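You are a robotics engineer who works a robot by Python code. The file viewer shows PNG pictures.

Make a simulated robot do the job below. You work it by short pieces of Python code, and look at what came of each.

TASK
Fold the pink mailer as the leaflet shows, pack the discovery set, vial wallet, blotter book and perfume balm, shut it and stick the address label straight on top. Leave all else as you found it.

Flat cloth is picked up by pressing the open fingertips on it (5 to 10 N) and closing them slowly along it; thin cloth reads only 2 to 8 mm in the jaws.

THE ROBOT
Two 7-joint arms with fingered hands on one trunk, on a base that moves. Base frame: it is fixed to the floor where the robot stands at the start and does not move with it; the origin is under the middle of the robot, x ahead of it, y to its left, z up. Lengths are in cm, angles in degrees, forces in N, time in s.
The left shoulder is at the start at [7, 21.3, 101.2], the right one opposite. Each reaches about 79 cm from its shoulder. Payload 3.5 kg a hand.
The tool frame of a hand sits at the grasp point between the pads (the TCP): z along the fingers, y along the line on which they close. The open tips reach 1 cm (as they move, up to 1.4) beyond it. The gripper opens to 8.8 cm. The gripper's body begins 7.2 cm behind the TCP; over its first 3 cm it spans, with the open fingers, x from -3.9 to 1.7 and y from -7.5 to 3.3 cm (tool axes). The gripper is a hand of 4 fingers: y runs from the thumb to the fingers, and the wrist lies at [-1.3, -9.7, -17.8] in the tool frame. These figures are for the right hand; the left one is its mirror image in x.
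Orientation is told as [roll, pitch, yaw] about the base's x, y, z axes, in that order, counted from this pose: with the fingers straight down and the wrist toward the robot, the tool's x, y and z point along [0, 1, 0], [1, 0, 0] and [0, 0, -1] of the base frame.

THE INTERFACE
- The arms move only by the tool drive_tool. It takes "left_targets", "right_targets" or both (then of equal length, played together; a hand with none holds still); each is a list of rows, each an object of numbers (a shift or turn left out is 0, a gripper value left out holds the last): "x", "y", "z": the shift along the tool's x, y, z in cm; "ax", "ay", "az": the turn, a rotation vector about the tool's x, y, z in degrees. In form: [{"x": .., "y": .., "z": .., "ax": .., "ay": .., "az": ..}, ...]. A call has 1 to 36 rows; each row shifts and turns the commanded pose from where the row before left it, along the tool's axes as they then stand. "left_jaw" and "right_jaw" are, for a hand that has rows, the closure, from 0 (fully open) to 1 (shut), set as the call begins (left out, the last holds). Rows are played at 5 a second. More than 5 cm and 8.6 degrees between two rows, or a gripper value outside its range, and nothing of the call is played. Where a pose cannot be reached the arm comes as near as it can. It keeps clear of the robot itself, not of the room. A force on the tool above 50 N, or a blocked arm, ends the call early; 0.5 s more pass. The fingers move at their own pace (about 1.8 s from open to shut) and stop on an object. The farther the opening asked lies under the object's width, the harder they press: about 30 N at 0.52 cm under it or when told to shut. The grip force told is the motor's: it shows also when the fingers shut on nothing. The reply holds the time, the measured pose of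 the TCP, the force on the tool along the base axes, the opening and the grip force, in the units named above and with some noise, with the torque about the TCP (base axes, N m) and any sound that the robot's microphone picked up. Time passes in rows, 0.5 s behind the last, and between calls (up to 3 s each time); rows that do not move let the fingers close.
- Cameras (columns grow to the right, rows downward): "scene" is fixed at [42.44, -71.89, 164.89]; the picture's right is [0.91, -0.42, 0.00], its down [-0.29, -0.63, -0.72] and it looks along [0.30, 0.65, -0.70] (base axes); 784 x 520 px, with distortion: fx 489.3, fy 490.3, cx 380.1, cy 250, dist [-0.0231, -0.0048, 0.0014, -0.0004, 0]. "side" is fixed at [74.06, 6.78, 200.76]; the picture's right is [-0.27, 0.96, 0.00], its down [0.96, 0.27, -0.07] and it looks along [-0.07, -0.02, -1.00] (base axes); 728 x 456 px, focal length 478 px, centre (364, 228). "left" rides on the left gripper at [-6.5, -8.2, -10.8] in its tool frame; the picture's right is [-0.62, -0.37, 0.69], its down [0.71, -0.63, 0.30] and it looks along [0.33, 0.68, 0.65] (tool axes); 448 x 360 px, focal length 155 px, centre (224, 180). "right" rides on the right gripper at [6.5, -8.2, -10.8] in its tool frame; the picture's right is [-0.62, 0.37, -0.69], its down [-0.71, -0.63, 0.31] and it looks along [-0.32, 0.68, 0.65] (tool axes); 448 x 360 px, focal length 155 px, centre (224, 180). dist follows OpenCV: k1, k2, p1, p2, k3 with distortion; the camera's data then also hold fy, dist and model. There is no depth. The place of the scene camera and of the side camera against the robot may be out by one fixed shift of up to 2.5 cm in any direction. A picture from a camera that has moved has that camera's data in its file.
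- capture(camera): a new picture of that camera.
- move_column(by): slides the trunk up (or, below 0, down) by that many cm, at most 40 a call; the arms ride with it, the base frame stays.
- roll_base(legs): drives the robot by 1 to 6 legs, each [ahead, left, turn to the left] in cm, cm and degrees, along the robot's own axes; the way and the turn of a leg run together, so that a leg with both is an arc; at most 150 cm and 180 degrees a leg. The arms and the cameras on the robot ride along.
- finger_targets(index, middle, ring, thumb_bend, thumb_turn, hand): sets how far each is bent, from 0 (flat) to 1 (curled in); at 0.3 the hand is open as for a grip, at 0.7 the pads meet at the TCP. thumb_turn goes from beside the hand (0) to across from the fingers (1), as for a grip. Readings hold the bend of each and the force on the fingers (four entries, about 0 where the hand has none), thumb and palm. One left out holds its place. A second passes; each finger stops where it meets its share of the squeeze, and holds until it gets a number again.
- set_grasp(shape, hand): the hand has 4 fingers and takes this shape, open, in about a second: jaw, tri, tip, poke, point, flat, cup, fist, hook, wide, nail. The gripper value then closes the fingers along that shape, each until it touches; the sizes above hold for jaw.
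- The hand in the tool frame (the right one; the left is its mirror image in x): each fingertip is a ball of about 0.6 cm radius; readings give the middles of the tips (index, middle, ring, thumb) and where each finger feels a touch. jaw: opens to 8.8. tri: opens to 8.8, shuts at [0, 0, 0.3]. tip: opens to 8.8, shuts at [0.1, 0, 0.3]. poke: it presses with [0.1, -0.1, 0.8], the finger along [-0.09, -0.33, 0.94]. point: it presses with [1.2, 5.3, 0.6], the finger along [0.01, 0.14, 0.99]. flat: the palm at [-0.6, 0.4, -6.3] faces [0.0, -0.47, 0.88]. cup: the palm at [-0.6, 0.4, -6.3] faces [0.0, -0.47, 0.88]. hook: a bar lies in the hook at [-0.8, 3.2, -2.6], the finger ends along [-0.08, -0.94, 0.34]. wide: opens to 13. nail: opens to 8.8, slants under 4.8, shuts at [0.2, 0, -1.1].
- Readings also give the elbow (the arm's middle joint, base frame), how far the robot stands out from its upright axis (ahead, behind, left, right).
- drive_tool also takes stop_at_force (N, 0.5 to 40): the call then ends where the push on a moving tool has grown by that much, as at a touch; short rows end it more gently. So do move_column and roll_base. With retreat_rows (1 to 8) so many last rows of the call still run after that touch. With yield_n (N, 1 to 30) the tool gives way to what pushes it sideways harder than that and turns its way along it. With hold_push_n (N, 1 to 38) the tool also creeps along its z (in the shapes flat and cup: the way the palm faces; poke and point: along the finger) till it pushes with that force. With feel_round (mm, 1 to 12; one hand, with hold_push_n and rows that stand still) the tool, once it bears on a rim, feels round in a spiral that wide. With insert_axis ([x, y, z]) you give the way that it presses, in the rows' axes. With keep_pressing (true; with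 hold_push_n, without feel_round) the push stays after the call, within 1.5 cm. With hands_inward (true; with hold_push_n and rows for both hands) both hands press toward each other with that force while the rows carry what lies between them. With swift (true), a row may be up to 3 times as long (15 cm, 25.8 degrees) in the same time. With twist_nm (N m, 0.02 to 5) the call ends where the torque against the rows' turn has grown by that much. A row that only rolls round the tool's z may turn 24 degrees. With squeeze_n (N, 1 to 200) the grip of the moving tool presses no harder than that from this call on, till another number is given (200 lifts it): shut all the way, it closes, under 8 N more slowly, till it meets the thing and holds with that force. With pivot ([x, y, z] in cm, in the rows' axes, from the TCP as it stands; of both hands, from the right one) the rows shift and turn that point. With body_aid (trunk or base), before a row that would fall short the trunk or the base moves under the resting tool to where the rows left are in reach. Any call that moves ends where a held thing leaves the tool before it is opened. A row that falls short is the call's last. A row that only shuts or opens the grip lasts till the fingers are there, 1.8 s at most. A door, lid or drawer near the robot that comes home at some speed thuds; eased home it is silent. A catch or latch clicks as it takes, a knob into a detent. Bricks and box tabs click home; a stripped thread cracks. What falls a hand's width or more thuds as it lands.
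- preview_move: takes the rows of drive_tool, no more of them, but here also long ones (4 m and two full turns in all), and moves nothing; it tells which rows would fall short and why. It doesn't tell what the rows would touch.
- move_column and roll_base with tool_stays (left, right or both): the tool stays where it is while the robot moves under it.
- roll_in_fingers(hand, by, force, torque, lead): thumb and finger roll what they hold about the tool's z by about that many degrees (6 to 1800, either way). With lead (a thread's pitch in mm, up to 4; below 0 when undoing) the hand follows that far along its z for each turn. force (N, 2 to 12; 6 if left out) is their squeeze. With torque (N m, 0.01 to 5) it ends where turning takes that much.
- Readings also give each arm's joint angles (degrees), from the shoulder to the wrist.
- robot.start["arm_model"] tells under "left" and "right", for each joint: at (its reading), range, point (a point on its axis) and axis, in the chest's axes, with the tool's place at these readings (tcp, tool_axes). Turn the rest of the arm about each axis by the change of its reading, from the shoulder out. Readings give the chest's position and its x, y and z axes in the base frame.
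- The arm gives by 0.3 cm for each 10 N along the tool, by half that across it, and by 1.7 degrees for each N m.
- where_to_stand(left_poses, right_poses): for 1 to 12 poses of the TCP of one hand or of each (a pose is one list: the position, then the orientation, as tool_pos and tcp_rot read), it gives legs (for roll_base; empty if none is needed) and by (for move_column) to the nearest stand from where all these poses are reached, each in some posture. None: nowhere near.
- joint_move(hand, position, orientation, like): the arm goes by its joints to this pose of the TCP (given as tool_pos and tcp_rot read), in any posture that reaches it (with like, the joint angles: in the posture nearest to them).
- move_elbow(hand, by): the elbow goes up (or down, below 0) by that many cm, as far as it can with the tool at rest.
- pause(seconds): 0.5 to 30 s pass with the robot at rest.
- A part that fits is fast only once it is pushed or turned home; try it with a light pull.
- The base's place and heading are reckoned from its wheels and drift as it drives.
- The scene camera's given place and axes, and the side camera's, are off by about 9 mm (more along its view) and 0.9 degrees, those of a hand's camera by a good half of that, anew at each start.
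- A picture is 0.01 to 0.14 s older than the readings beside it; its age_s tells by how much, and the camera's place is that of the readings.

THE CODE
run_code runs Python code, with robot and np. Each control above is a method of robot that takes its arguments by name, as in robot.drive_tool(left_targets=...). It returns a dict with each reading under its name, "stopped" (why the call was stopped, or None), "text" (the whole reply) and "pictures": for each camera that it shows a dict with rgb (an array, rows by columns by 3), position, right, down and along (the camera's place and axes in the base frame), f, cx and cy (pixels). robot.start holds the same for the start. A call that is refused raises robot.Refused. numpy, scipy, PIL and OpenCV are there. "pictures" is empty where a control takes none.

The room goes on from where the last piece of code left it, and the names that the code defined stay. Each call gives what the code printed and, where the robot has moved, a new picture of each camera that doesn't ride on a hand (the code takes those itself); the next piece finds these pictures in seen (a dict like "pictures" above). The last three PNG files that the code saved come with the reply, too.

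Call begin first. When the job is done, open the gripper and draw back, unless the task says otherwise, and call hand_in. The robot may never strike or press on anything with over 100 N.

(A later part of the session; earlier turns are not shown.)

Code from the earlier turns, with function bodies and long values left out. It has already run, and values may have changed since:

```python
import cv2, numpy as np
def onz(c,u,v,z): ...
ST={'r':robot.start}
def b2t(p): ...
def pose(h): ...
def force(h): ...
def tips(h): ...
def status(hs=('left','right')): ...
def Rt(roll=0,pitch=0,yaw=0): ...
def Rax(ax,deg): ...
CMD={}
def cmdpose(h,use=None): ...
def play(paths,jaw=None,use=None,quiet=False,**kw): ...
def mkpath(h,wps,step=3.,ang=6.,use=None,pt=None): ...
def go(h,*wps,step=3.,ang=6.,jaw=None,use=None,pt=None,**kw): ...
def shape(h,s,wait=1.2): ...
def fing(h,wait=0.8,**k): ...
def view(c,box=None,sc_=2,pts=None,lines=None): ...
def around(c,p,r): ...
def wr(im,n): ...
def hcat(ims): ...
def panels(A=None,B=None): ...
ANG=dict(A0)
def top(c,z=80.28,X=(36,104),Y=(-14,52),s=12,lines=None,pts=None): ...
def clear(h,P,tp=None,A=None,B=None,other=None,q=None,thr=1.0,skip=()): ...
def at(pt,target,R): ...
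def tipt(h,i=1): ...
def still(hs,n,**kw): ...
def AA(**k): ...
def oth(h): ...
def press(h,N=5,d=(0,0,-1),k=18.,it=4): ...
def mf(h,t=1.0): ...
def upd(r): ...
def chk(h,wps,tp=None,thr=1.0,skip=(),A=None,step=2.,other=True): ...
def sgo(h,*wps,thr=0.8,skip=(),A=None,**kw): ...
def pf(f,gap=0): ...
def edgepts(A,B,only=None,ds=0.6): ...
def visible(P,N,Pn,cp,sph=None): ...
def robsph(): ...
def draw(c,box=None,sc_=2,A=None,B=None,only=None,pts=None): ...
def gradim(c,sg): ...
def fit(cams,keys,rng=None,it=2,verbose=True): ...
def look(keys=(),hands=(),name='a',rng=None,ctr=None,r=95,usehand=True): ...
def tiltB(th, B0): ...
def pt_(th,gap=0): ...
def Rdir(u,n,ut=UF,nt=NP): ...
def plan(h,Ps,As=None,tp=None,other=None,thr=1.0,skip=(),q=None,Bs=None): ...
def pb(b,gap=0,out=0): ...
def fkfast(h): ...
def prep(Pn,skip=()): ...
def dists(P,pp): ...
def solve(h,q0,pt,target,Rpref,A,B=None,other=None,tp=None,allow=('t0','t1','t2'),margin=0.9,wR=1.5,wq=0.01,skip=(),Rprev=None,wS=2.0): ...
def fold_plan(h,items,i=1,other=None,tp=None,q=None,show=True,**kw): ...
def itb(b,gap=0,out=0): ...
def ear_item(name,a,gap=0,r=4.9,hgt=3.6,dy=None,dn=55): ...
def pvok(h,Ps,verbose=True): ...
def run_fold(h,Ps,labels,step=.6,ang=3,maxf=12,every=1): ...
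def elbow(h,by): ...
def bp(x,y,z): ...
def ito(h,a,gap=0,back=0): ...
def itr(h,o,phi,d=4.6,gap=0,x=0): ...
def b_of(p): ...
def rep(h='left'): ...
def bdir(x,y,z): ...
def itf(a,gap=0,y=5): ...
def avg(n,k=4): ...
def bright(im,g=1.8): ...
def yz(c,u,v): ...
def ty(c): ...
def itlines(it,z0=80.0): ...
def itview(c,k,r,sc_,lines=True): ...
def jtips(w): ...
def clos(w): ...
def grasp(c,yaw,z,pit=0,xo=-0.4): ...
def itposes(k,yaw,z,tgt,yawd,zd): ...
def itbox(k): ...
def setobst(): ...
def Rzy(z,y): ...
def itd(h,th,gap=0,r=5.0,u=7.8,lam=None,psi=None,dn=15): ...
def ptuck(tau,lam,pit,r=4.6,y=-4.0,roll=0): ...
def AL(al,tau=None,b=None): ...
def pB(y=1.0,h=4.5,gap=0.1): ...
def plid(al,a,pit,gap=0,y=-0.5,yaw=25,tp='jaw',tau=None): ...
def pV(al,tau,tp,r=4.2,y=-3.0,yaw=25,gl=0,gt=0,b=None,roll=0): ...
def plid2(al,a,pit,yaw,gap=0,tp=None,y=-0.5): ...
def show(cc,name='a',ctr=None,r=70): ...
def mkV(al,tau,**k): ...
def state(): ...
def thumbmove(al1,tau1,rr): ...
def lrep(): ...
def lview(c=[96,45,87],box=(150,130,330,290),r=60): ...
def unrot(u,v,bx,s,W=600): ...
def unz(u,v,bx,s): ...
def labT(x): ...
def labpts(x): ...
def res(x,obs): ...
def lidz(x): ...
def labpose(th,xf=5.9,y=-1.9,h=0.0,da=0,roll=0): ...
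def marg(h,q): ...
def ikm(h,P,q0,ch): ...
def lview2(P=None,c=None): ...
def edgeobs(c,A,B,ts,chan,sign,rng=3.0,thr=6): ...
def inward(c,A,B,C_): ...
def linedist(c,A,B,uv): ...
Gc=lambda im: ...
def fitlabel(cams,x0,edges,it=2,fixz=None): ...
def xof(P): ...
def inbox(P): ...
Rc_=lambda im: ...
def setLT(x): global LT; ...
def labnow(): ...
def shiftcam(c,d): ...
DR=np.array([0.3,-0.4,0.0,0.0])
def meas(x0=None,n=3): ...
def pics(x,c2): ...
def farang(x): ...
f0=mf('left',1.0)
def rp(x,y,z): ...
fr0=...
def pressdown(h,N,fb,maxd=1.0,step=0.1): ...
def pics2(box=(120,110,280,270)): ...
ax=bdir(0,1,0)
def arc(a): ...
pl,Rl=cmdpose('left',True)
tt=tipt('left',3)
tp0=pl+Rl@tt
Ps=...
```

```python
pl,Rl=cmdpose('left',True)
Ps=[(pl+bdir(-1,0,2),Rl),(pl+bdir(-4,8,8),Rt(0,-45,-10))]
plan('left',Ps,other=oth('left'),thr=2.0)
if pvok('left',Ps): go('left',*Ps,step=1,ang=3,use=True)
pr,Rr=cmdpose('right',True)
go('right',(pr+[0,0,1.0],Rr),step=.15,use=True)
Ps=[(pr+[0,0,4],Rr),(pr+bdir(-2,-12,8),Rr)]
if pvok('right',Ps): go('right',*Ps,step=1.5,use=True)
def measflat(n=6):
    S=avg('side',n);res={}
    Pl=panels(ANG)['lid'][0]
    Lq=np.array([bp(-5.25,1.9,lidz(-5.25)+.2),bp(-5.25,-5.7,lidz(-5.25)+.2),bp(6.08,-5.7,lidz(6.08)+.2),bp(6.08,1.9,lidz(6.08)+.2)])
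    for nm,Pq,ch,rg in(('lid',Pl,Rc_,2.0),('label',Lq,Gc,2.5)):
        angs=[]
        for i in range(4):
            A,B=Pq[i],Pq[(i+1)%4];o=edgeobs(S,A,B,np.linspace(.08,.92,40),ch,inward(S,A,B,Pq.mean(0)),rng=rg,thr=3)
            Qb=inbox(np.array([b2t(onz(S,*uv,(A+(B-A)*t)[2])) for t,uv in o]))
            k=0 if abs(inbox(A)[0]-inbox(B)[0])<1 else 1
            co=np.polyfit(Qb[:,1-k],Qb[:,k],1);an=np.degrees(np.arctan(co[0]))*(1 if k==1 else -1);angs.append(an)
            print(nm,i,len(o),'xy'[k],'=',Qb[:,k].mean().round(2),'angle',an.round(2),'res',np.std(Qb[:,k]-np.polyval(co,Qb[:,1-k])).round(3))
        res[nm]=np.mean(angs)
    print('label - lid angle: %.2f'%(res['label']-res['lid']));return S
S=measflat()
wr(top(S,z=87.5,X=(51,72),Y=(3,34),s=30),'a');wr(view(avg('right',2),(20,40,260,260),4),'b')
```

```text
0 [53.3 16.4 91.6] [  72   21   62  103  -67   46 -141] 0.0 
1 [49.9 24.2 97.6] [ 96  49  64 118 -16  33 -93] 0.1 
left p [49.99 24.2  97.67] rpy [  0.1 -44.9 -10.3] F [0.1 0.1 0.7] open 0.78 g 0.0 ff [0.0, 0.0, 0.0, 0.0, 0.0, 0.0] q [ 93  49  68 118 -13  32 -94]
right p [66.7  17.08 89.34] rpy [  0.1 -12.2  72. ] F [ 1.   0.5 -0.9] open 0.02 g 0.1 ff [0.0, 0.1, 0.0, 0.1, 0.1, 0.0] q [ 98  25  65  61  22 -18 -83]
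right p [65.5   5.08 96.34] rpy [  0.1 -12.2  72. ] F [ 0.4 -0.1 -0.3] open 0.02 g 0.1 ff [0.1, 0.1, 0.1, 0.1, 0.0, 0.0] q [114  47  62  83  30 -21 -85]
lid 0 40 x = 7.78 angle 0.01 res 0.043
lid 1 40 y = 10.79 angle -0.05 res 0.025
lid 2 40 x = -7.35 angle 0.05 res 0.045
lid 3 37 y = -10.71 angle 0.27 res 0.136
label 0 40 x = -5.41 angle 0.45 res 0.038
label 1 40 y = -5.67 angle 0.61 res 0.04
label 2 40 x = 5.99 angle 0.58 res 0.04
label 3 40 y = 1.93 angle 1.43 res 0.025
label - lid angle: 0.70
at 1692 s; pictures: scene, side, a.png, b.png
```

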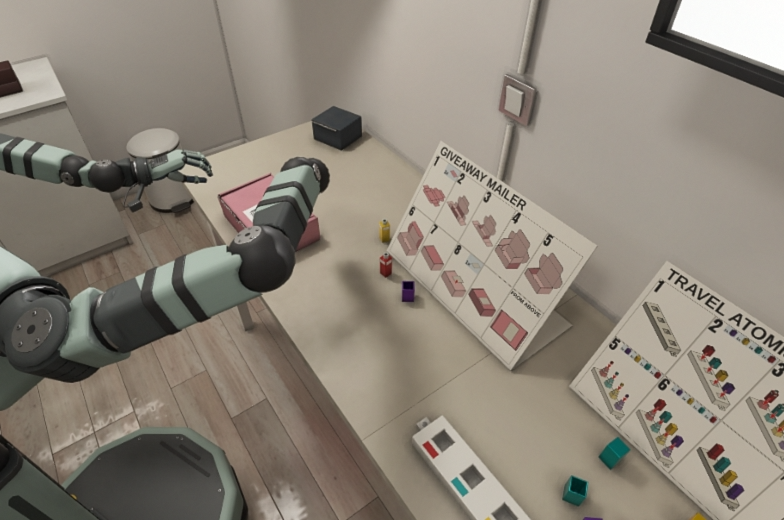

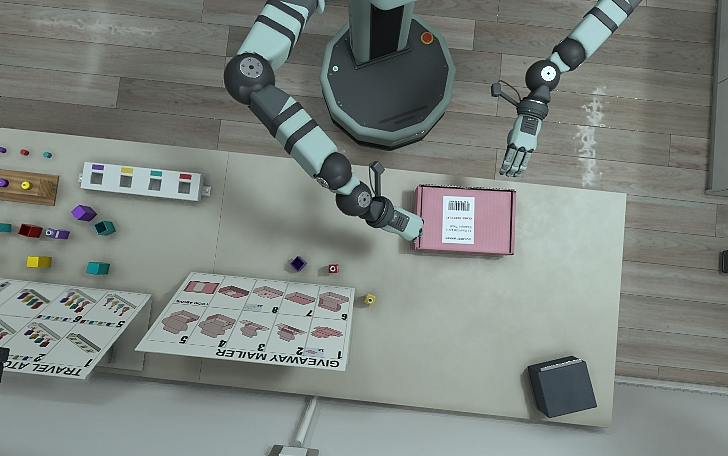

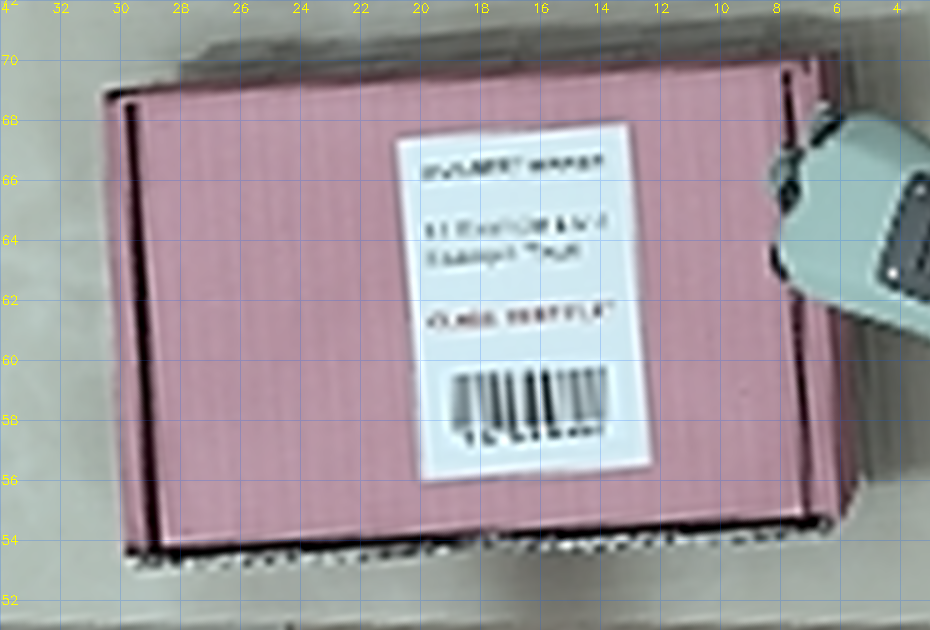

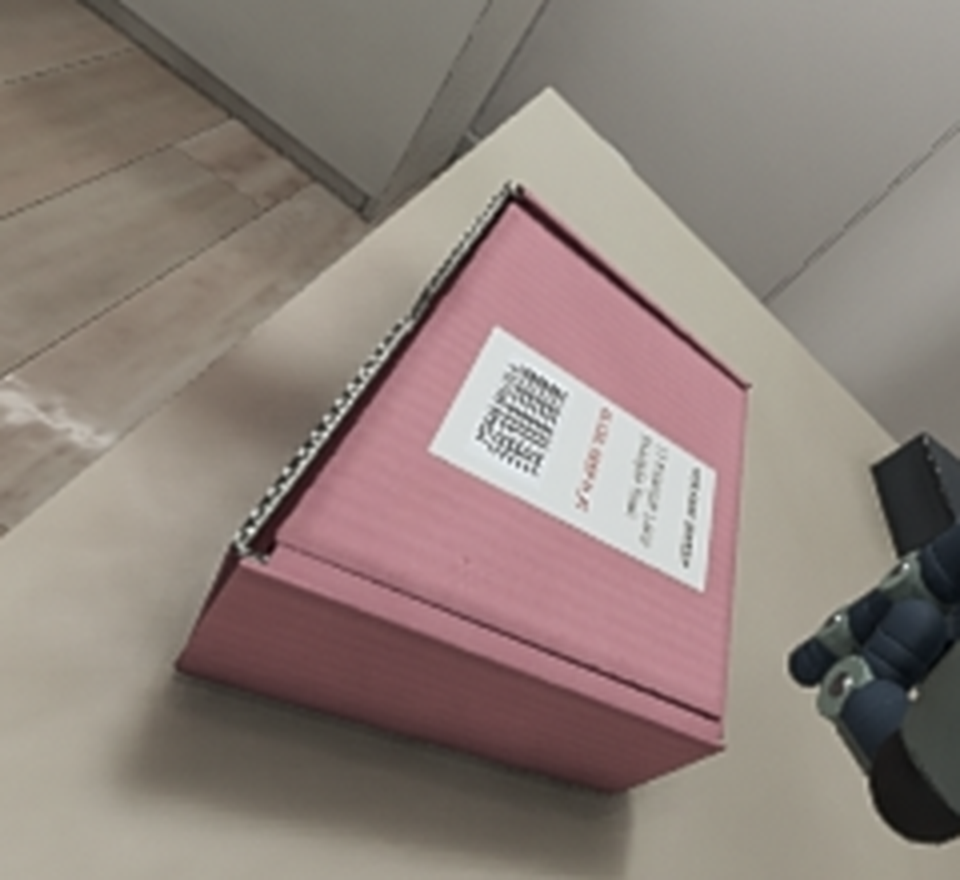

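```python
RP=Rt(0,-12,72);ptR=np.array([0.23,0.01,0.22])
def zc(x): return 88.42-(5.4-x)*0.0336
def PP(x,y,dz): return at(ptR,rp(x,y,zc(x)+dz),RP)
Ps=[PP(4.6,-1.9,4),PP(4.6,-1.9,0.8)]
plan('right',Ps+[PP(-4.8,-1.9,0),PP(-4.8,1.3,0),PP(-4.8,-5,0),PP(5.4,1.3,0),PP(5.4,-5,0)],other=oth('right'),thr=2)
print(pvok('right',Ps+[PP(-4.8,-1.9,0),PP(-4.8,1.3,0),PP(-4.8,-5,0),PP(5.4,1.3,0),PP(5.4,-5,0)]))
go('right',*Ps,step=1.5,use=True);fr0=mf('right',1.0)
DEP=[0.3]
def dab(x,y,N=6.5):
    path=mkpath('right',[PP(x,y,0.7)],step=1.0,use=True)+[PP(x,y,0.7),PP(x,y,0.35),PP(x,y,0.1),PP(x,y,-DEP[0]/2)]+[PP(x,y,-DEP[0])]*3
    r=play({'right':path},use=True,quiet=True)
    if r['stopped']: return None
    f=ST['r']['right_finger forces'][0];d=DEP[0];n=0
    while f<N-1.2 and n<4:
        d+=min(0.2,(N-f)/16);r=play({'right':[PP(x,y,-d)]*3},use=True,quiet=True);f=ST['r']['right_finger forces'][0];n+=1
    tip=inbox(tips('right')[0]+DR[:3]);F=force('right')-fr0
    DEP[0]=float(np.clip(d+(N-f)/25,0.0,0.8))
    play({'right':[PP(x,y,0.1),PP(x,y,0.4),PP(x,y,0.7)]},use=True,quiet=True)
    return (round(x,1),round(y,1),round(d,2),f,round(float(tip[2]),2),round(float(F[2]),1))
for xx in np.linspace(4.6,-4.8,9):
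    o=dab(xx,-1.9);print(o)
    if o is None or o[3]>12: break
wr(view(avg('right',2),(60,60,300,300),4),'b')
```

```text
0 [66.1 17.  92.6] [103  26  64  64  25 -19 -81] 0.0 
1 [66.1 17.  89.4] [ 99  25  64  63  22 -18 -82] 0.0 lid[t0 0.9]
2 [56.7 16.5 88.3] [102  34  65  92  23   2 -76] 0.0 lid[t0 0.1] t[t0 1.5]
3 [56.6 19.7 88.3] [101  28  66  87  24   2 -74] 0.0 lid[t0 0.1] t[t0 1.5]
4 [56.9 13.4 88.3] [103  40  64  96  23   2 -78] 0.0 lid[t0 0.1] t[t0 1.5]
5 [66.8 20.2 88.6] [ 97  18  62  53  20 -21 -80] 0.0 b[t0 2.0] lid[t0 0.1]
6 [67.1 13.9 88.6] [100  29  61  65  20 -19 -83] 0.0 b[t0 2.0] lid[t0 0.1]
True
right p [65.99 16.84 89.46] rpy [ -0.1 -11.9  72.1] F [-0.2 -0.5  0.1] open 0.02 g 0.1 ff [0.0, 0.0, 0.1, 0.0, 0.1, 0.1] q [ 99  26  65  64  23 -16 -83]
(np.float64(4.6), -1.9, 0.5, 5.6, 88.21, 5.8)
(np.float64(3.4), -1.9, 0.77, 8.0, 88.04, 7.5)
(np.float64(2.2), -1.9, 0.71, 6.5, 88.09, 4.6)
(np.float64(1.1), -1.9, 0.71, 7.5, 87.99, 7.4)
(np.float64(-0.1), -1.9, 0.67, 6.5, 87.98, 6.0)
(np.float64(-1.3), -1.9, 0.67, 8.0, 88.0, 8.3)
(np.float64(-2.4), -1.9, 0.69, 6.9, 88.05, 6.2)
(np.float64(-3.6), -1.9, 0.68, 7.0, 87.83, 7.3)
(np.float64(-4.8), -1.9, 0.66, 6.8, 87.82, 5.9)
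at 1727 s; pictures: scene, side, b.png
```

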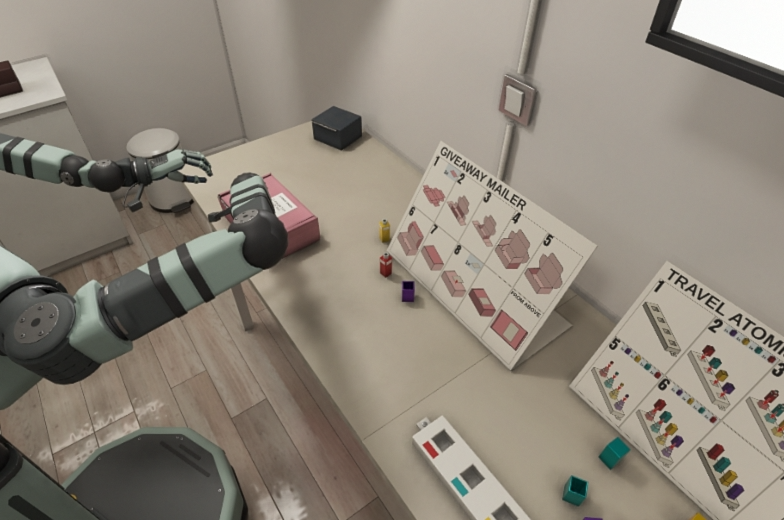

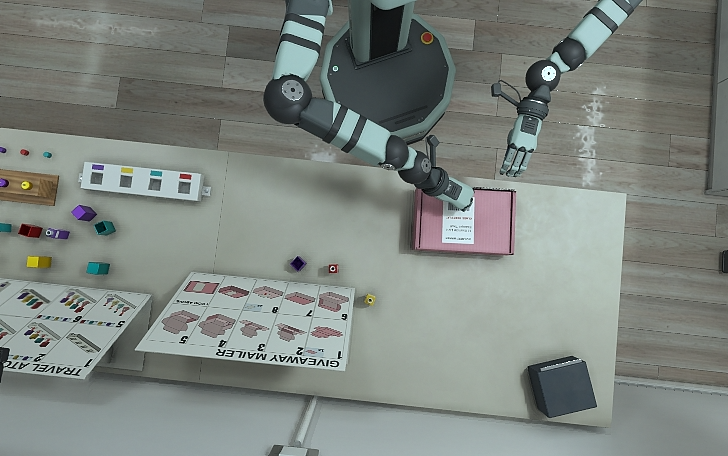

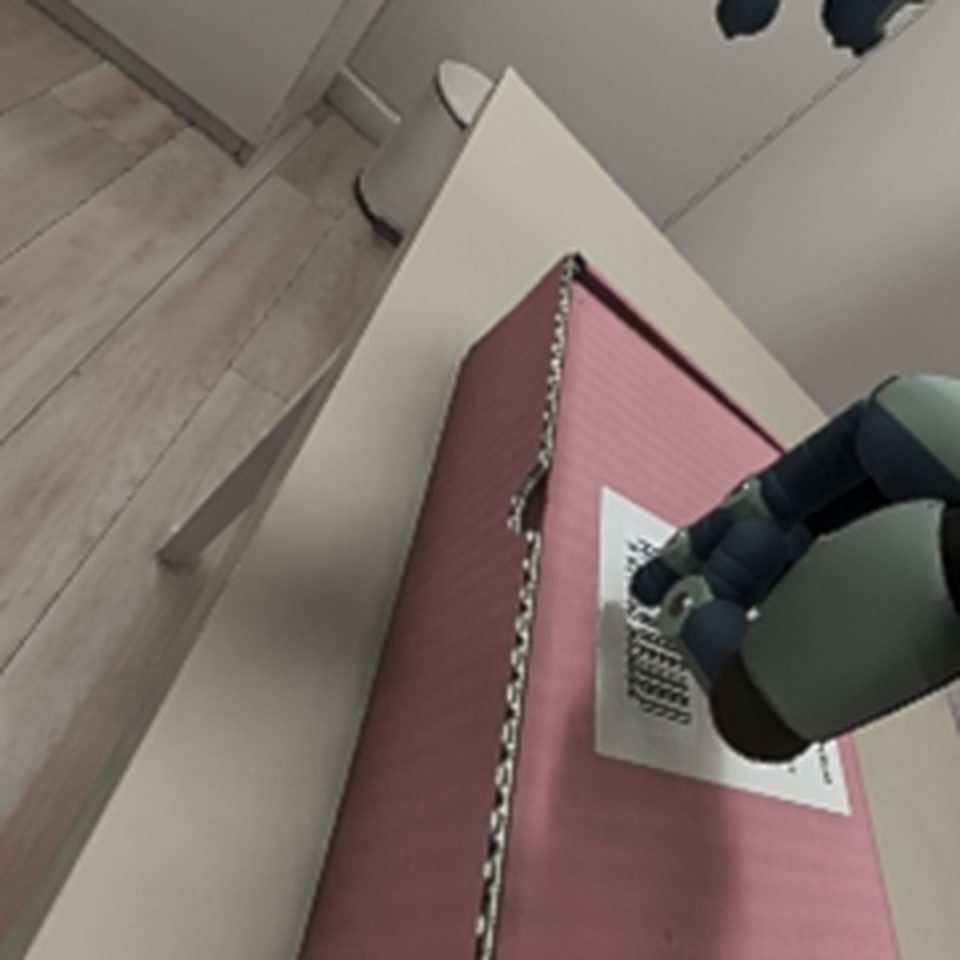

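```python
xs=np.linspace(-4.8,5.3,9);okk=True
for j,yy in enumerate((-0.35,-3.45,1.2,-4.95)):
    row=[]
    for xx in (xs if j%2==0 else xs[::-1]):
        o=dab(float(xx),yy+0.01*xx);row.append(None if o is None else o[3])
        if o is None or o[3]>13: okk=False;break
    print(yy,row)
    if not okk: break
pr,Rr=cmdpose('right',True)
Ps=[(pr+[0,0,4],Rr),at(ptR,rp(0,-18,98),RP)]
if pvok('right',Ps): go('right',*Ps,step=1.5,use=True)
S=measflat()
wr(top(S,z=87.5,X=(51,72),Y=(3,34),s=30),'a');wr(view(avg('right',2),(20,40,260,260),4),'b')
```

```text
-0.35 [6.5, 7.1, 6.7, 6.9, 6.8, 6.1, 5.8, 5.9, 5.8]
-3.45 [6.8, 6.4, 7.2, 7.0, 6.5, 6.2, 7.2, 5.7, 7.4]
1.2 [5.9, 7.1, 7.3, 5.6, 7.2, 6.7, 6.0, 7.6, 5.9]
-4.95 [6.2, 7.3, 5.8, 6.9, 5.6, 6.7, 6.0, 5.9, 5.7]
right p [62.22  0.49 98.31] rpy [ -0.1 -12.   72.1] F [-0.  -0.2  0.1] open 0.02 g 0.0 ff [0.0, 0.0, 0.0, 0.1, 0.0, 0.0] q [132  53  43  96  22 -22 -79]
lid 0 40 x = 7.78 angle 0.01 res 0.043
lid 1 40 y = 10.79 angle -0.06 res 0.025
lid 2 40 x = -7.34 angle 0.08 res 0.043
lid 3 40 y = -10.76 angle -0.04 res 0.044
label 0 40 x = -5.41 angle 0.44 res 0.037
label 1 40 y = -5.67 angle 0.66 res 0.039
label 2 40 x = 6.0 angle 0.59 res 0.039
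label 3 40 y = 1.93 angle 1.35 res 0.027
label - lid angle: 0.76
at 1841 s; pictures: scene, side, a.png, b.png
```

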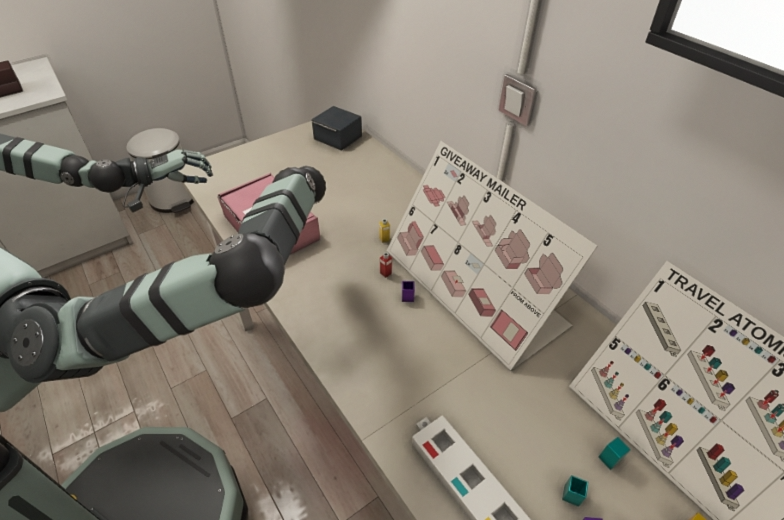

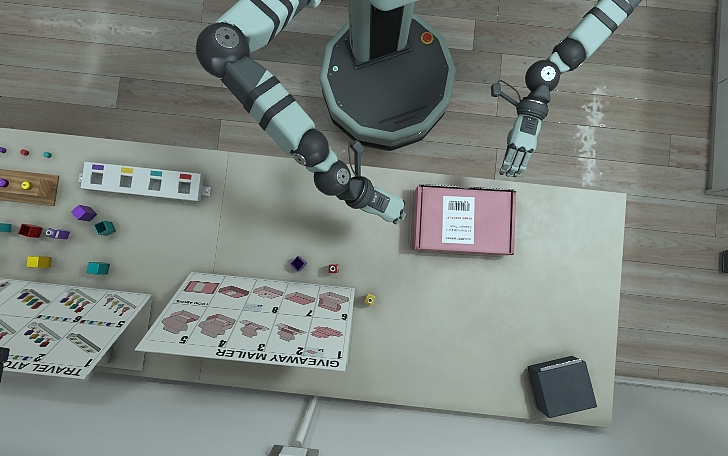

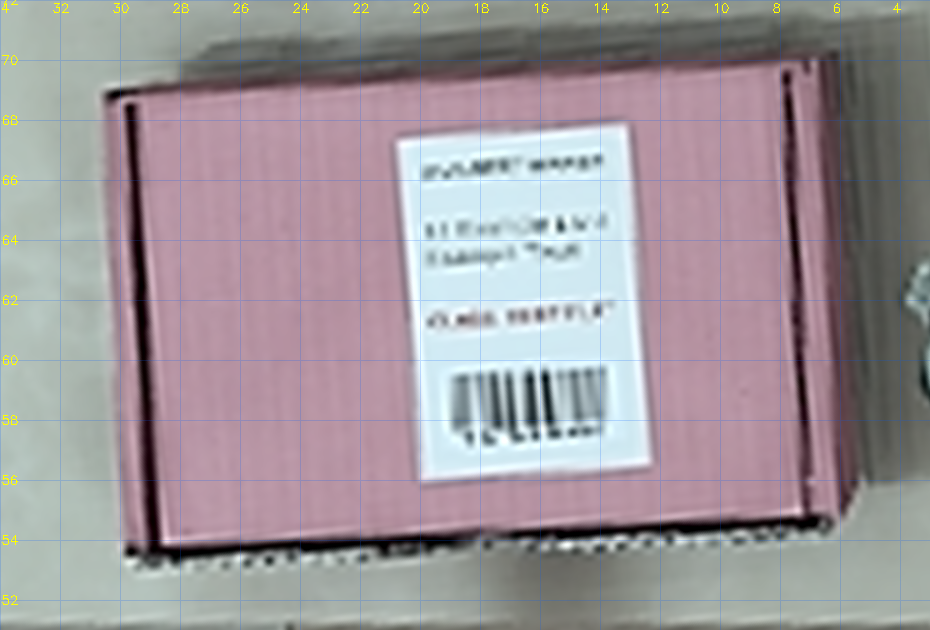

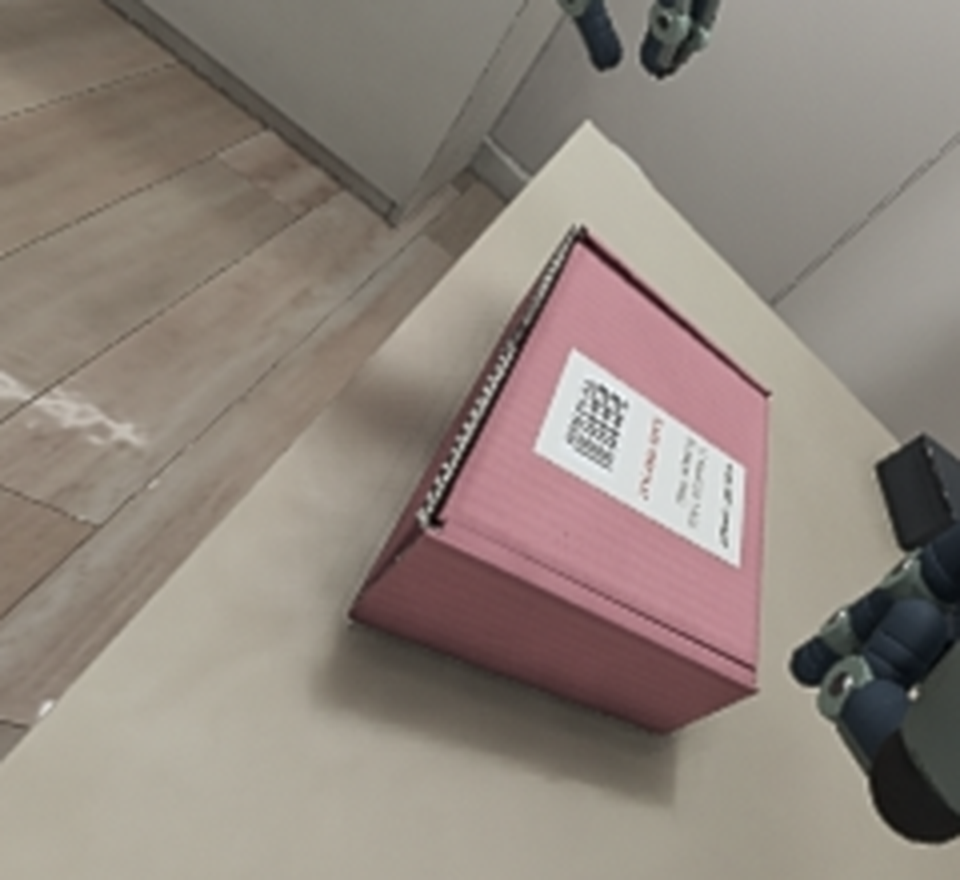

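```python
def dab(x,y,N=11):
    path=mkpath('right',[PP(x,y,0.7)],step=1.0,use=True)+[PP(x,y,0.7),PP(x,y,0.3),PP(x,y,0.0),PP(x,y,-DEP[0]/3),PP(x,y,-DEP[0]*2/3)]+[PP(x,y,-DEP[0])]*4
    r=play({'right':path},use=True,quiet=True)
    if r['stopped'] or 'right' not in CMD: return None
    f=ST['r']['right_finger forces'][0];d=DEP[0];n=0
    while f<N-1.2 and n<3:
        d+=min(0.15,(N-f)/16);r=play({'right':[PP(x,y,-d)]*3},use=True,quiet=True);f=ST['r']['right_finger forces'][0];n+=1
        if 'right' not in CMD: return None
    tip=inbox(tips('right')[0]+DR[:3])
    DEP[0]=float(np.clip(d+(N-f)/25,0.0,1.05))
    play({'right':[PP(x,y,-d/2),PP(x,y,0.1),PP(x,y,0.4),PP(x,y,0.7)]},use=True,quiet=True)
    return (round(x,1),round(y,1),round(d,2),f,round(float(tip[2]),2))
go('right',PP(5.2,-1.9,5),PP(5.2,-1.9,0.8),step=1.5,use=True,quiet=True)
DEP[0]=0.75
pts=[(float(a),-1.9) for a in np.linspace(5.2,-4.7,9)]+[(float(a),0.8) for a in np.linspace(-4.7,5.2,6)]+[(float(a),-4.6) for a in np.linspace(5.2,-4.7,6)]
for a,b in pts:
    o=dab(a,b);print(o)
    if o is None or o[3]>16 or o[4]<zc(a)-0.8: break
pr,Rr=cmdpose('right')
Ps=[(pr+[0,0,4],Rr),at(ptR,rp(0,-18,98),RP)]
if pvok('right',Ps): go('right',*Ps,step=1.5,use=True)
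S=measflat()
wr(top(S,z=87.5,X=(51,72),Y=(3,34),s=30),'a');wr(view(avg('right',2),(20,40,260,260),4),'b')
```

```text
(5.2, -1.9, 0.89, 10.0, 88.19)
(4.0, -1.9, 0.93, 10.2, 88.06)
(2.7, -1.9, 0.97, 11.5, 88.03)
(1.5, -1.9, 0.95, 10.5, 87.99)
(0.2, -1.9, 0.97, 12.6, 87.91)
(-1.0, -1.9, 0.9, 12.0, 87.9)
(-2.2, -1.9, 0.95, 11.3, 87.88)
(-3.5, -1.9, 0.94, 11.6, 87.78)
(-4.7, -1.9, 0.91, 11.4, 87.98)
(-4.7, 0.8, 0.9, 11.5, 87.67)
(-2.7, 0.8, 0.88, 11.4, 87.72)
(-0.7, 0.8, 0.86, 11.3, 88.01)
(1.2, 0.8, 0.85, 9.8, 87.87)
(3.2, 0.8, 0.9, 11.9, 87.91)
(5.2, 0.8, 0.86, 11.6, 88.15)
(5.2, -4.6, 0.92, 10.3, 88.15)
(3.2, -4.6, 0.95, 11.1, 88.11)
(1.2, -4.6, 0.94, 12.6, 88.01)
(-0.7, -4.6, 0.88, 10.7, 87.86)
(-2.7, -4.6, 0.89, 12.6, 87.87)
(-4.7, -4.6, 0.83, 10.5, 87.7)
right p [62.28  0.48 98.07] rpy [ -0.2 -12.1  72.1] F [ 0.7 -0.   0.7] open 0.02 g 0.2 ff [0.1, 0.0, 0.0, 0.1, 0.0, 0.1] q [140  45  23  97   5 -23 -70]
lid 0 40 x = 7.82 angle 0.04 res 0.044
lid 1 40 y = 10.8 angle -0.09 res 0.025
lid 2 40 x = -7.32 angle 0.1 res 0.039
lid 3 40 y = -10.75 angle -0.06 res 0.045
label 0 40 x = -5.38 angle 0.84 res 0.042
label 1 40 y = -5.66 angle 0.7 res 0.042
label 2 40 x = 6.02 angle 0.47 res 0.035
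label 3 40 y = 1.94 angle 1.2 res 0.03
label - lid angle: 0.81
at 1928 s; pictures: scene, side, a.png, b.png
```

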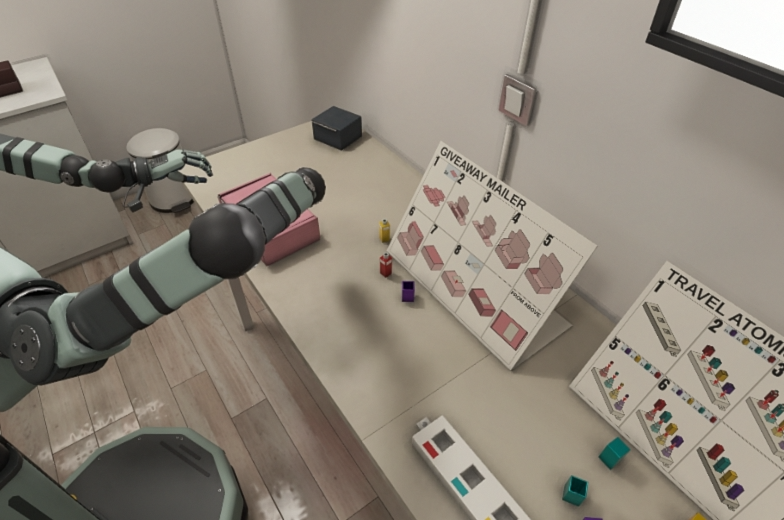

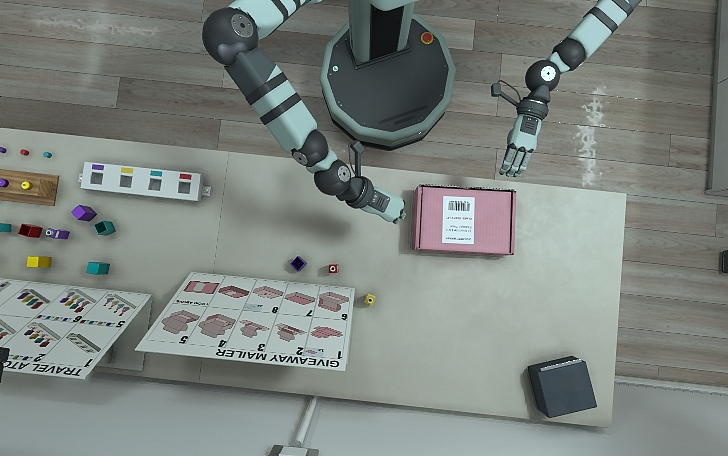

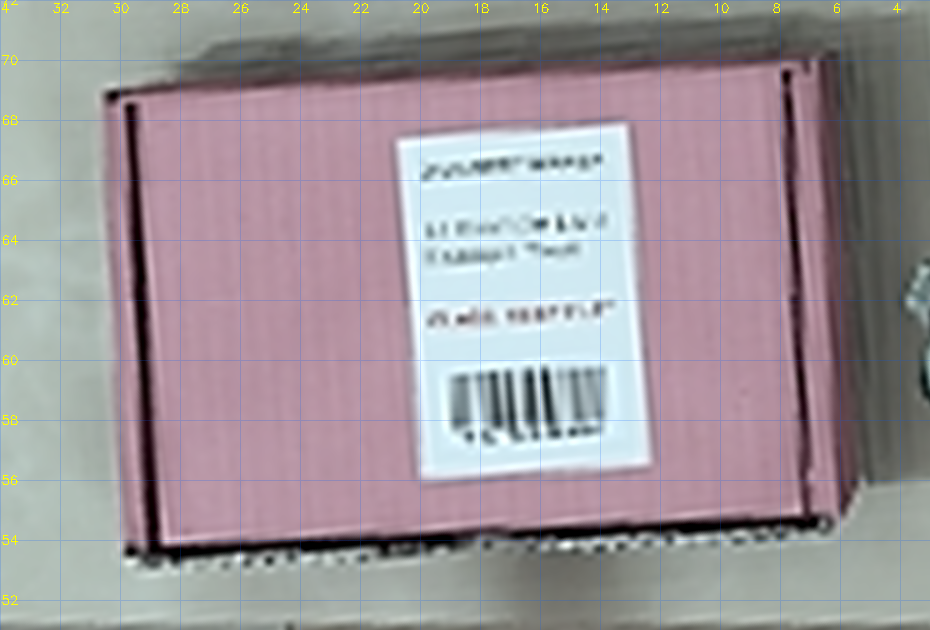

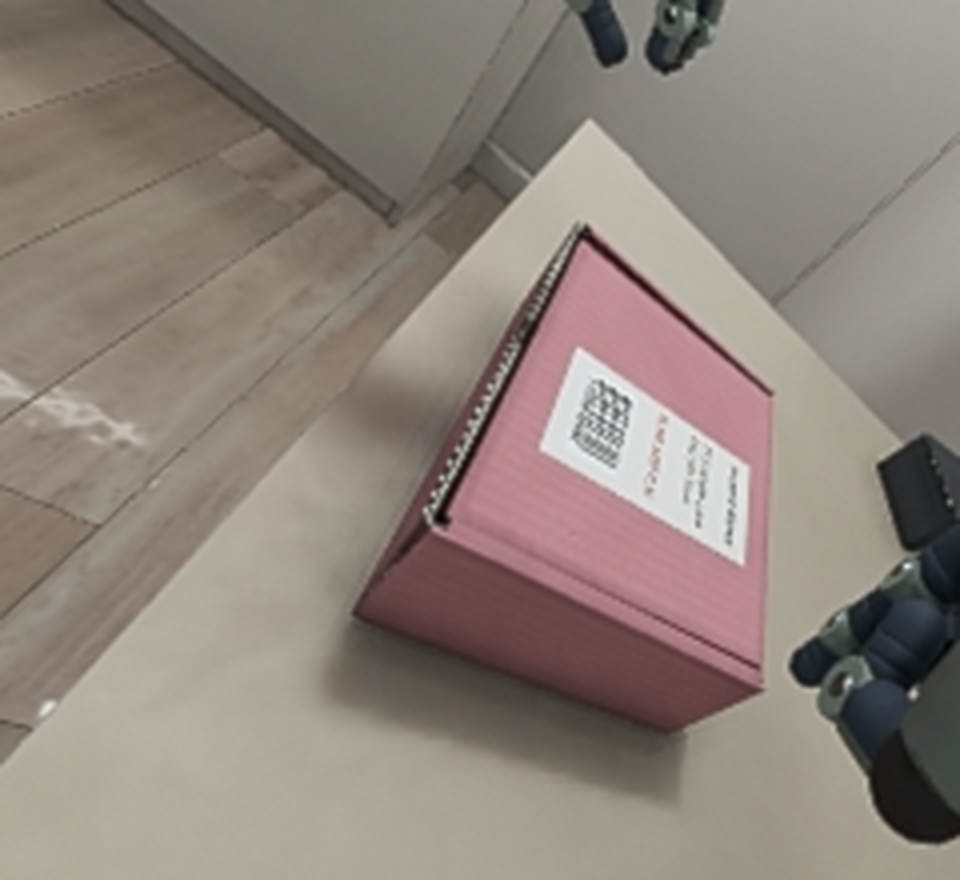

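```python
PRr=[(np.array([55,-10,104.]),Rt(0,-12,60)),(np.array([44,-16,105.]),Rt(0,-12,45))]
plan('right',PRr,other=oth('right'),thr=3)
if pvok('right',PRr): go('right',*PRr,step=2.5,ang=5)
PL=[(np.array([44,30,102.]),Rt(0,-35,5)),(np.array([38,38,104.]),Rt(0,-20,20))]
plan('left',PL,other=oth('left'),thr=3)
if pvok('left',PL): go('left',*PL,step=2.5,ang=5)
shape('right','jaw',1.5);shape('left','jaw',1.5)
still(['left','right'],5,jaw={'left':0.0,'right':0.0})
upd(robot.pause(seconds=20))
S=measflat();sc=avg('scene',6)
s0=robot.start['pictures']
wr(np.vstack([np.asarray(s0['side']['rgb'])[100:440],np.asarray(S['rgb']).astype(np.uint8)[100:440]]),'a')
wr(hcat([np.asarray(s0['scene']['rgb'])[60:,150:],np.asarray(sc['rgb']).astype(np.uint8)[60:,150:]]),'b')
wr(view(sc,around(sc,[61.5,18.4,84],65),6),'c')
```

```text
0 [ 55. -10. 104.] [169  75  31 119  49 -16 -74] 0.0 
1 [ 44. -16. 105.] [135  96 100 143  83 -18 -54] 1.4 
PREVIEW right hand would fall short: row 8 (row 8: joint 4, 5 at its end (1 is at the shoulder); short by 1.7 cm and 2.0 degrees; the last pose is in reach with the trunk moved by -5.0 cm; with body_aid the robot looks for a place from which the rows are in reach)
0 [ 44.  30. 102.] [115  57  71 130  30  42 -56] 0.1 
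1 [ 38.  38. 104.] [131  60  71 128  64  24 -31] 0.0 
left p [ 38.17  37.97 104.21] rpy [ -0.1 -20.   19.9] F [ 0.  -0.5 -0.4] open 0.78 g 0.0 ff [0.0, 0.0, 0.1, 0.0, 0.0, 0.1] q [129  60  73 128  64  24 -30]
left p [ 38.17  37.97 104.2 ] rpy [ -0.1 -20.   19.9] F [ 1.3 -0.   0. ] open 8.56 g 0.1 ff [0.1, 0.0, 0.0, 0.0, 0.0, 0.1] q [129  60  73 128  64  24 -30]
right p [62.26  0.64 97.99] rpy [ -0.2 -12.1  72.1] F [ 0.2 -0.5 -0.1] open 8.18 g 0.1 ff [0.0, 0.0, 0.0, 0.0, 0.0, 0.0] q [139  44  23  97   4 -23 -70]
lid 0 40 x = 7.82 angle 0.0 res 0.043
lid 1 40 y = 10.8 angle -0.07 res 0.025
lid 2 40 x = -7.31 angle 0.09 res 0.044
lid 3 40 y = -10.75 angle -0.06 res 0.045
label 0 40 x = -5.38 angle 0.85 res 0.043
label 1 40 y = -5.66 angle 0.72 res 0.043
label 2 40 x = 6.02 angle 0.47 res 0.035
label 3 40 y = 1.94 angle 1.2 res 0.031
label - lid angle: 0.82
at 1959 s; pictures: scene, side, a.png, b.png, c.png
```

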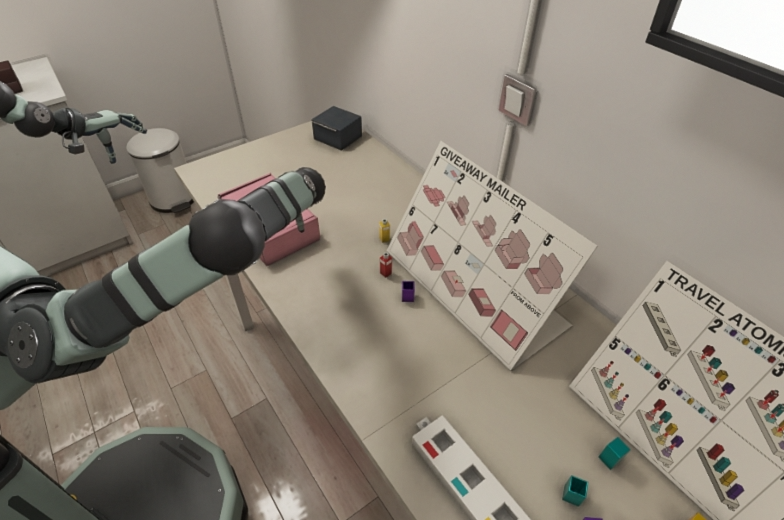

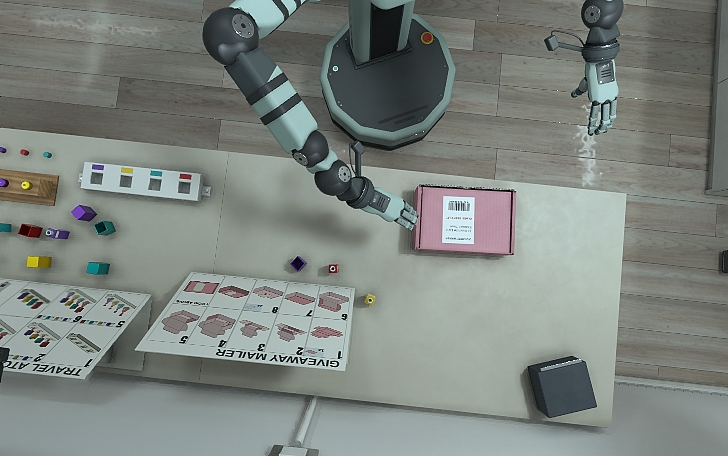

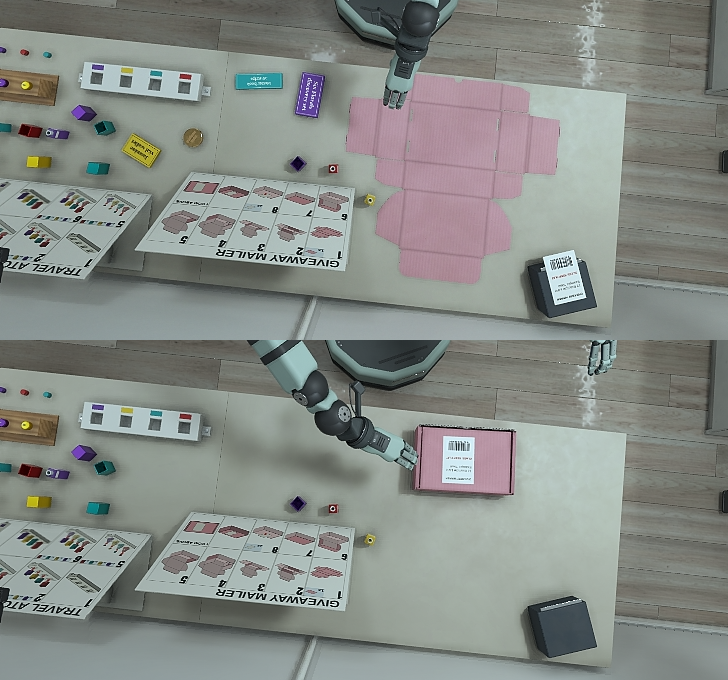

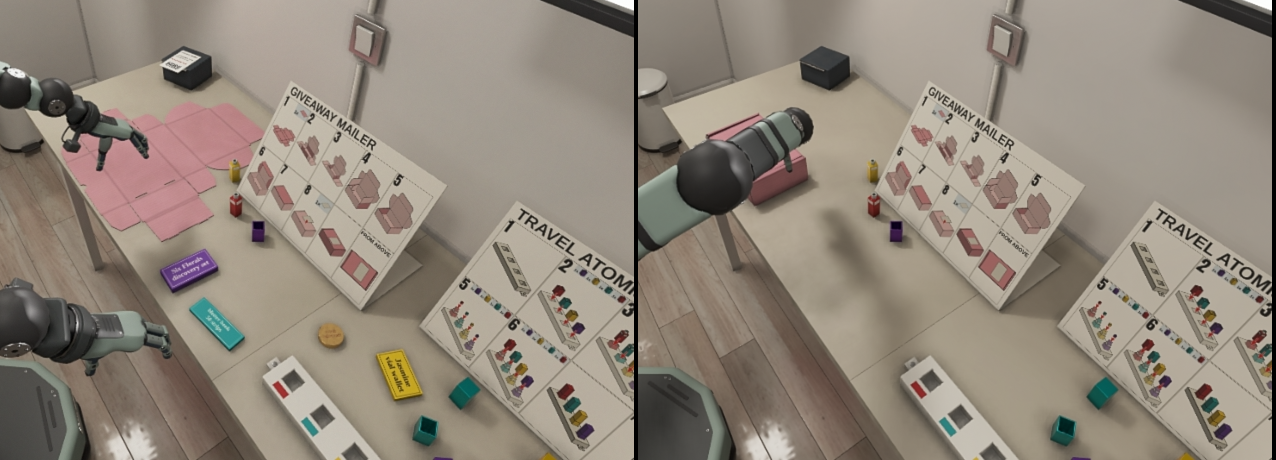

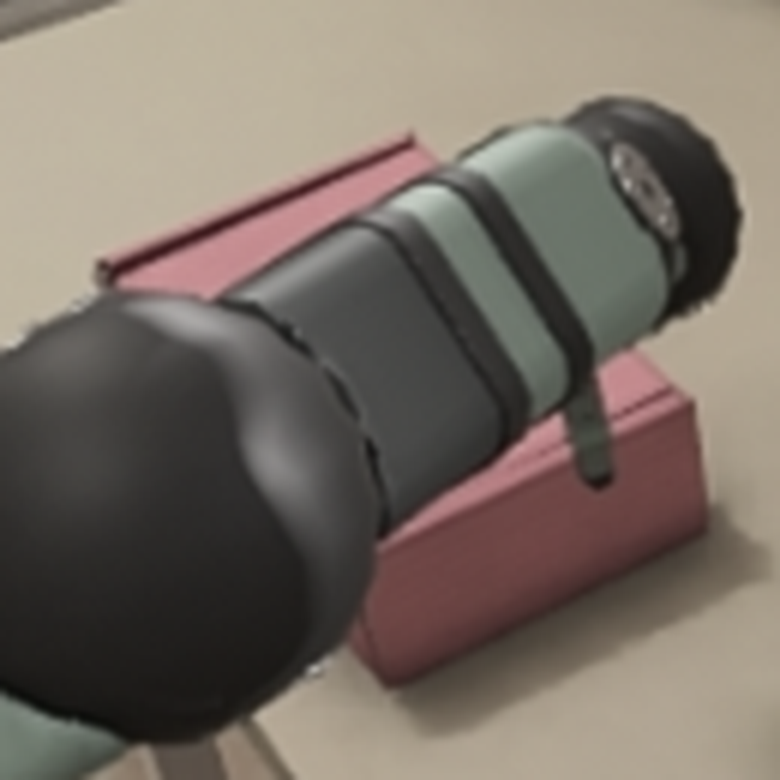

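```python
for PRr in ([(np.array([59,-12,101.]),Rt(0,-12,60)),(np.array([55,-24,101.]),Rt(0,-12,45))],[(np.array([58,-14,100.]),Rt(0,-12,65))]):
    plan('right',PRr,other=oth('right'),thr=3)
    if pvok('right',PRr):
        go('right',*PRr,step=2.5,ang=5);break
upd(robot.move_column(by=8));CMD.clear()
upd(robot.pause(seconds=3));status()
S=measflat();sc=avg('scene',6)
wr(hcat([view(sc,around(sc,[61.5,18.4,84],65),5),np.rot90(view(S,around(S,[61.5,18.4,86],65),5),2)]),'c')
```

```text
0 [ 59. -12. 101.] [169  71  16 111  36 -19 -81] 0.1 
1 [ 55. -24. 101.] [158 105  64 117  83  -7 -90] 0.0 
right p [ 54.87 -24.02 100.92] rpy [ -0.1 -11.8  44.9] F [0.  0.  0.4] open 8.18 g 0.0 ff [0.0, 0.0, 0.0, 0.0, 0.0, 0.0] q [159 105  63 118  84  -6 -89]
left p [ 38.17  37.72 112.18] rpy [  0.  -20.1  19.9] F [0.1 1.  0.8] open 8.56 g 0.1 ff [0.1, 0.0, 0.0, 0.1, 0.1, 0.0] q [129  60  73 128  64  24 -30]
right p [ 55.   -23.94 108.89] rpy [ -0.1 -11.7  44.8] F [0.  0.1 0.5] open 8.18 g 0.0 ff [0.0, 0.0, 0.0, 0.1, 0.1, 0.0] q [158 105  64 118  84  -7 -89]
lid 0 40 x = 7.82 angle 0.03 res 0.042
lid 1 40 y = 10.8 angle -0.06 res 0.025
lid 2 40 x = -7.31 angle 0.09 res 0.044
lid 3 40 y = -10.75 angle -0.06 res 0.045
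label 0 40 x = -5.38 angle 0.85 res 0.043
label 1 40 y = -5.66 angle 0.7 res 0.041
label 2 40 x = 6.02 angle 0.48 res 0.035
label 3 40 y = 1.94 angle 1.19 res 0.031
label - lid angle: 0.81
at 1971 s; pictures: scene, side, c.png
```

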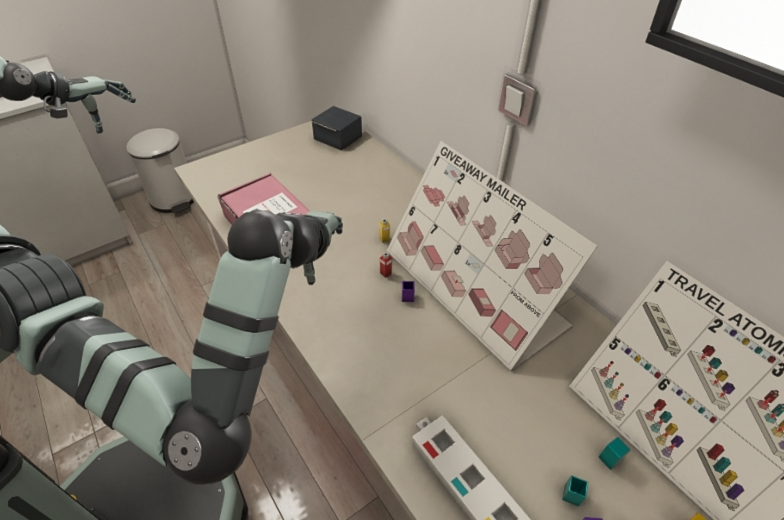

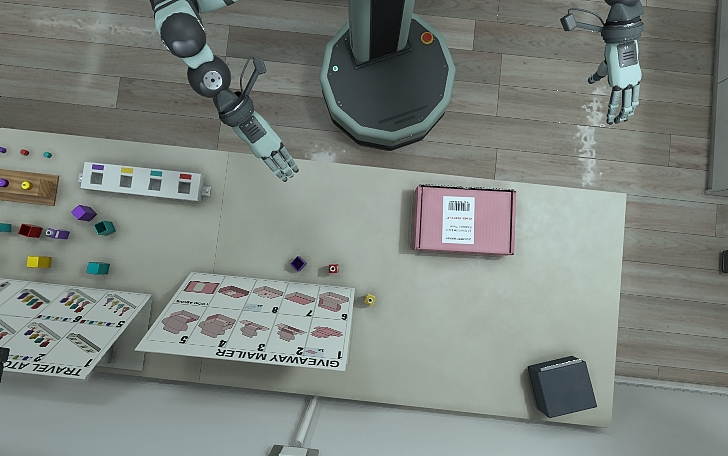

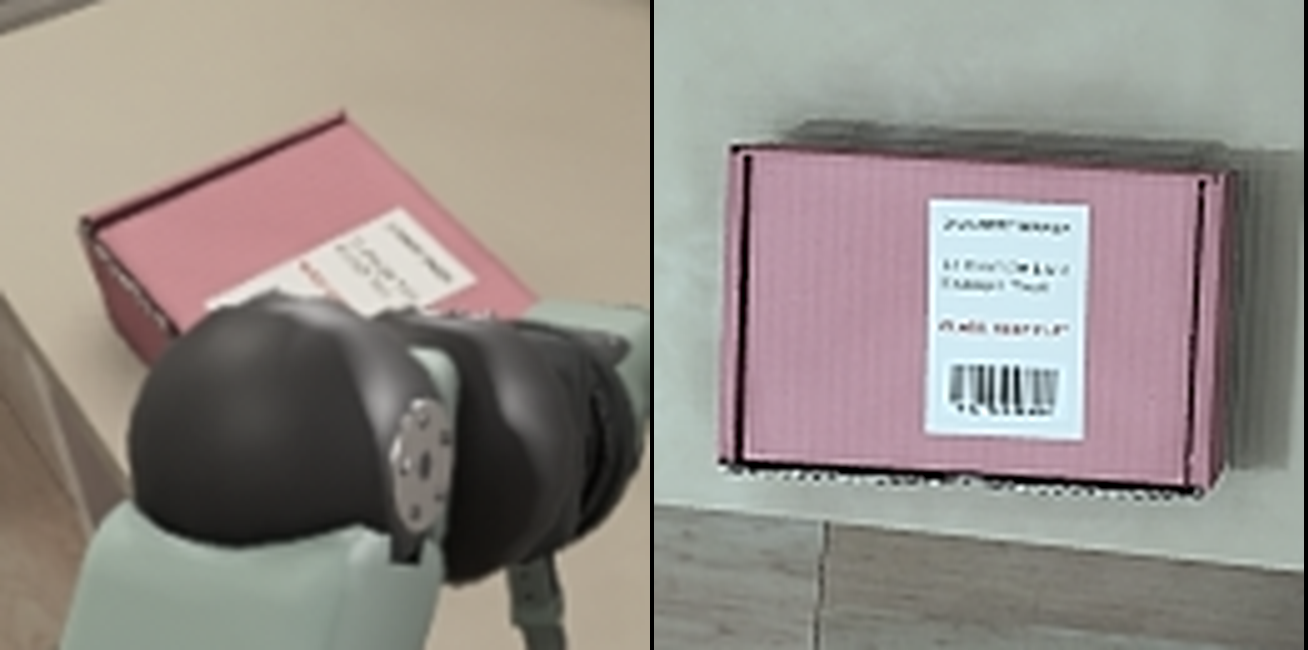

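Request:
hand_in()

```text
Handed in.
```

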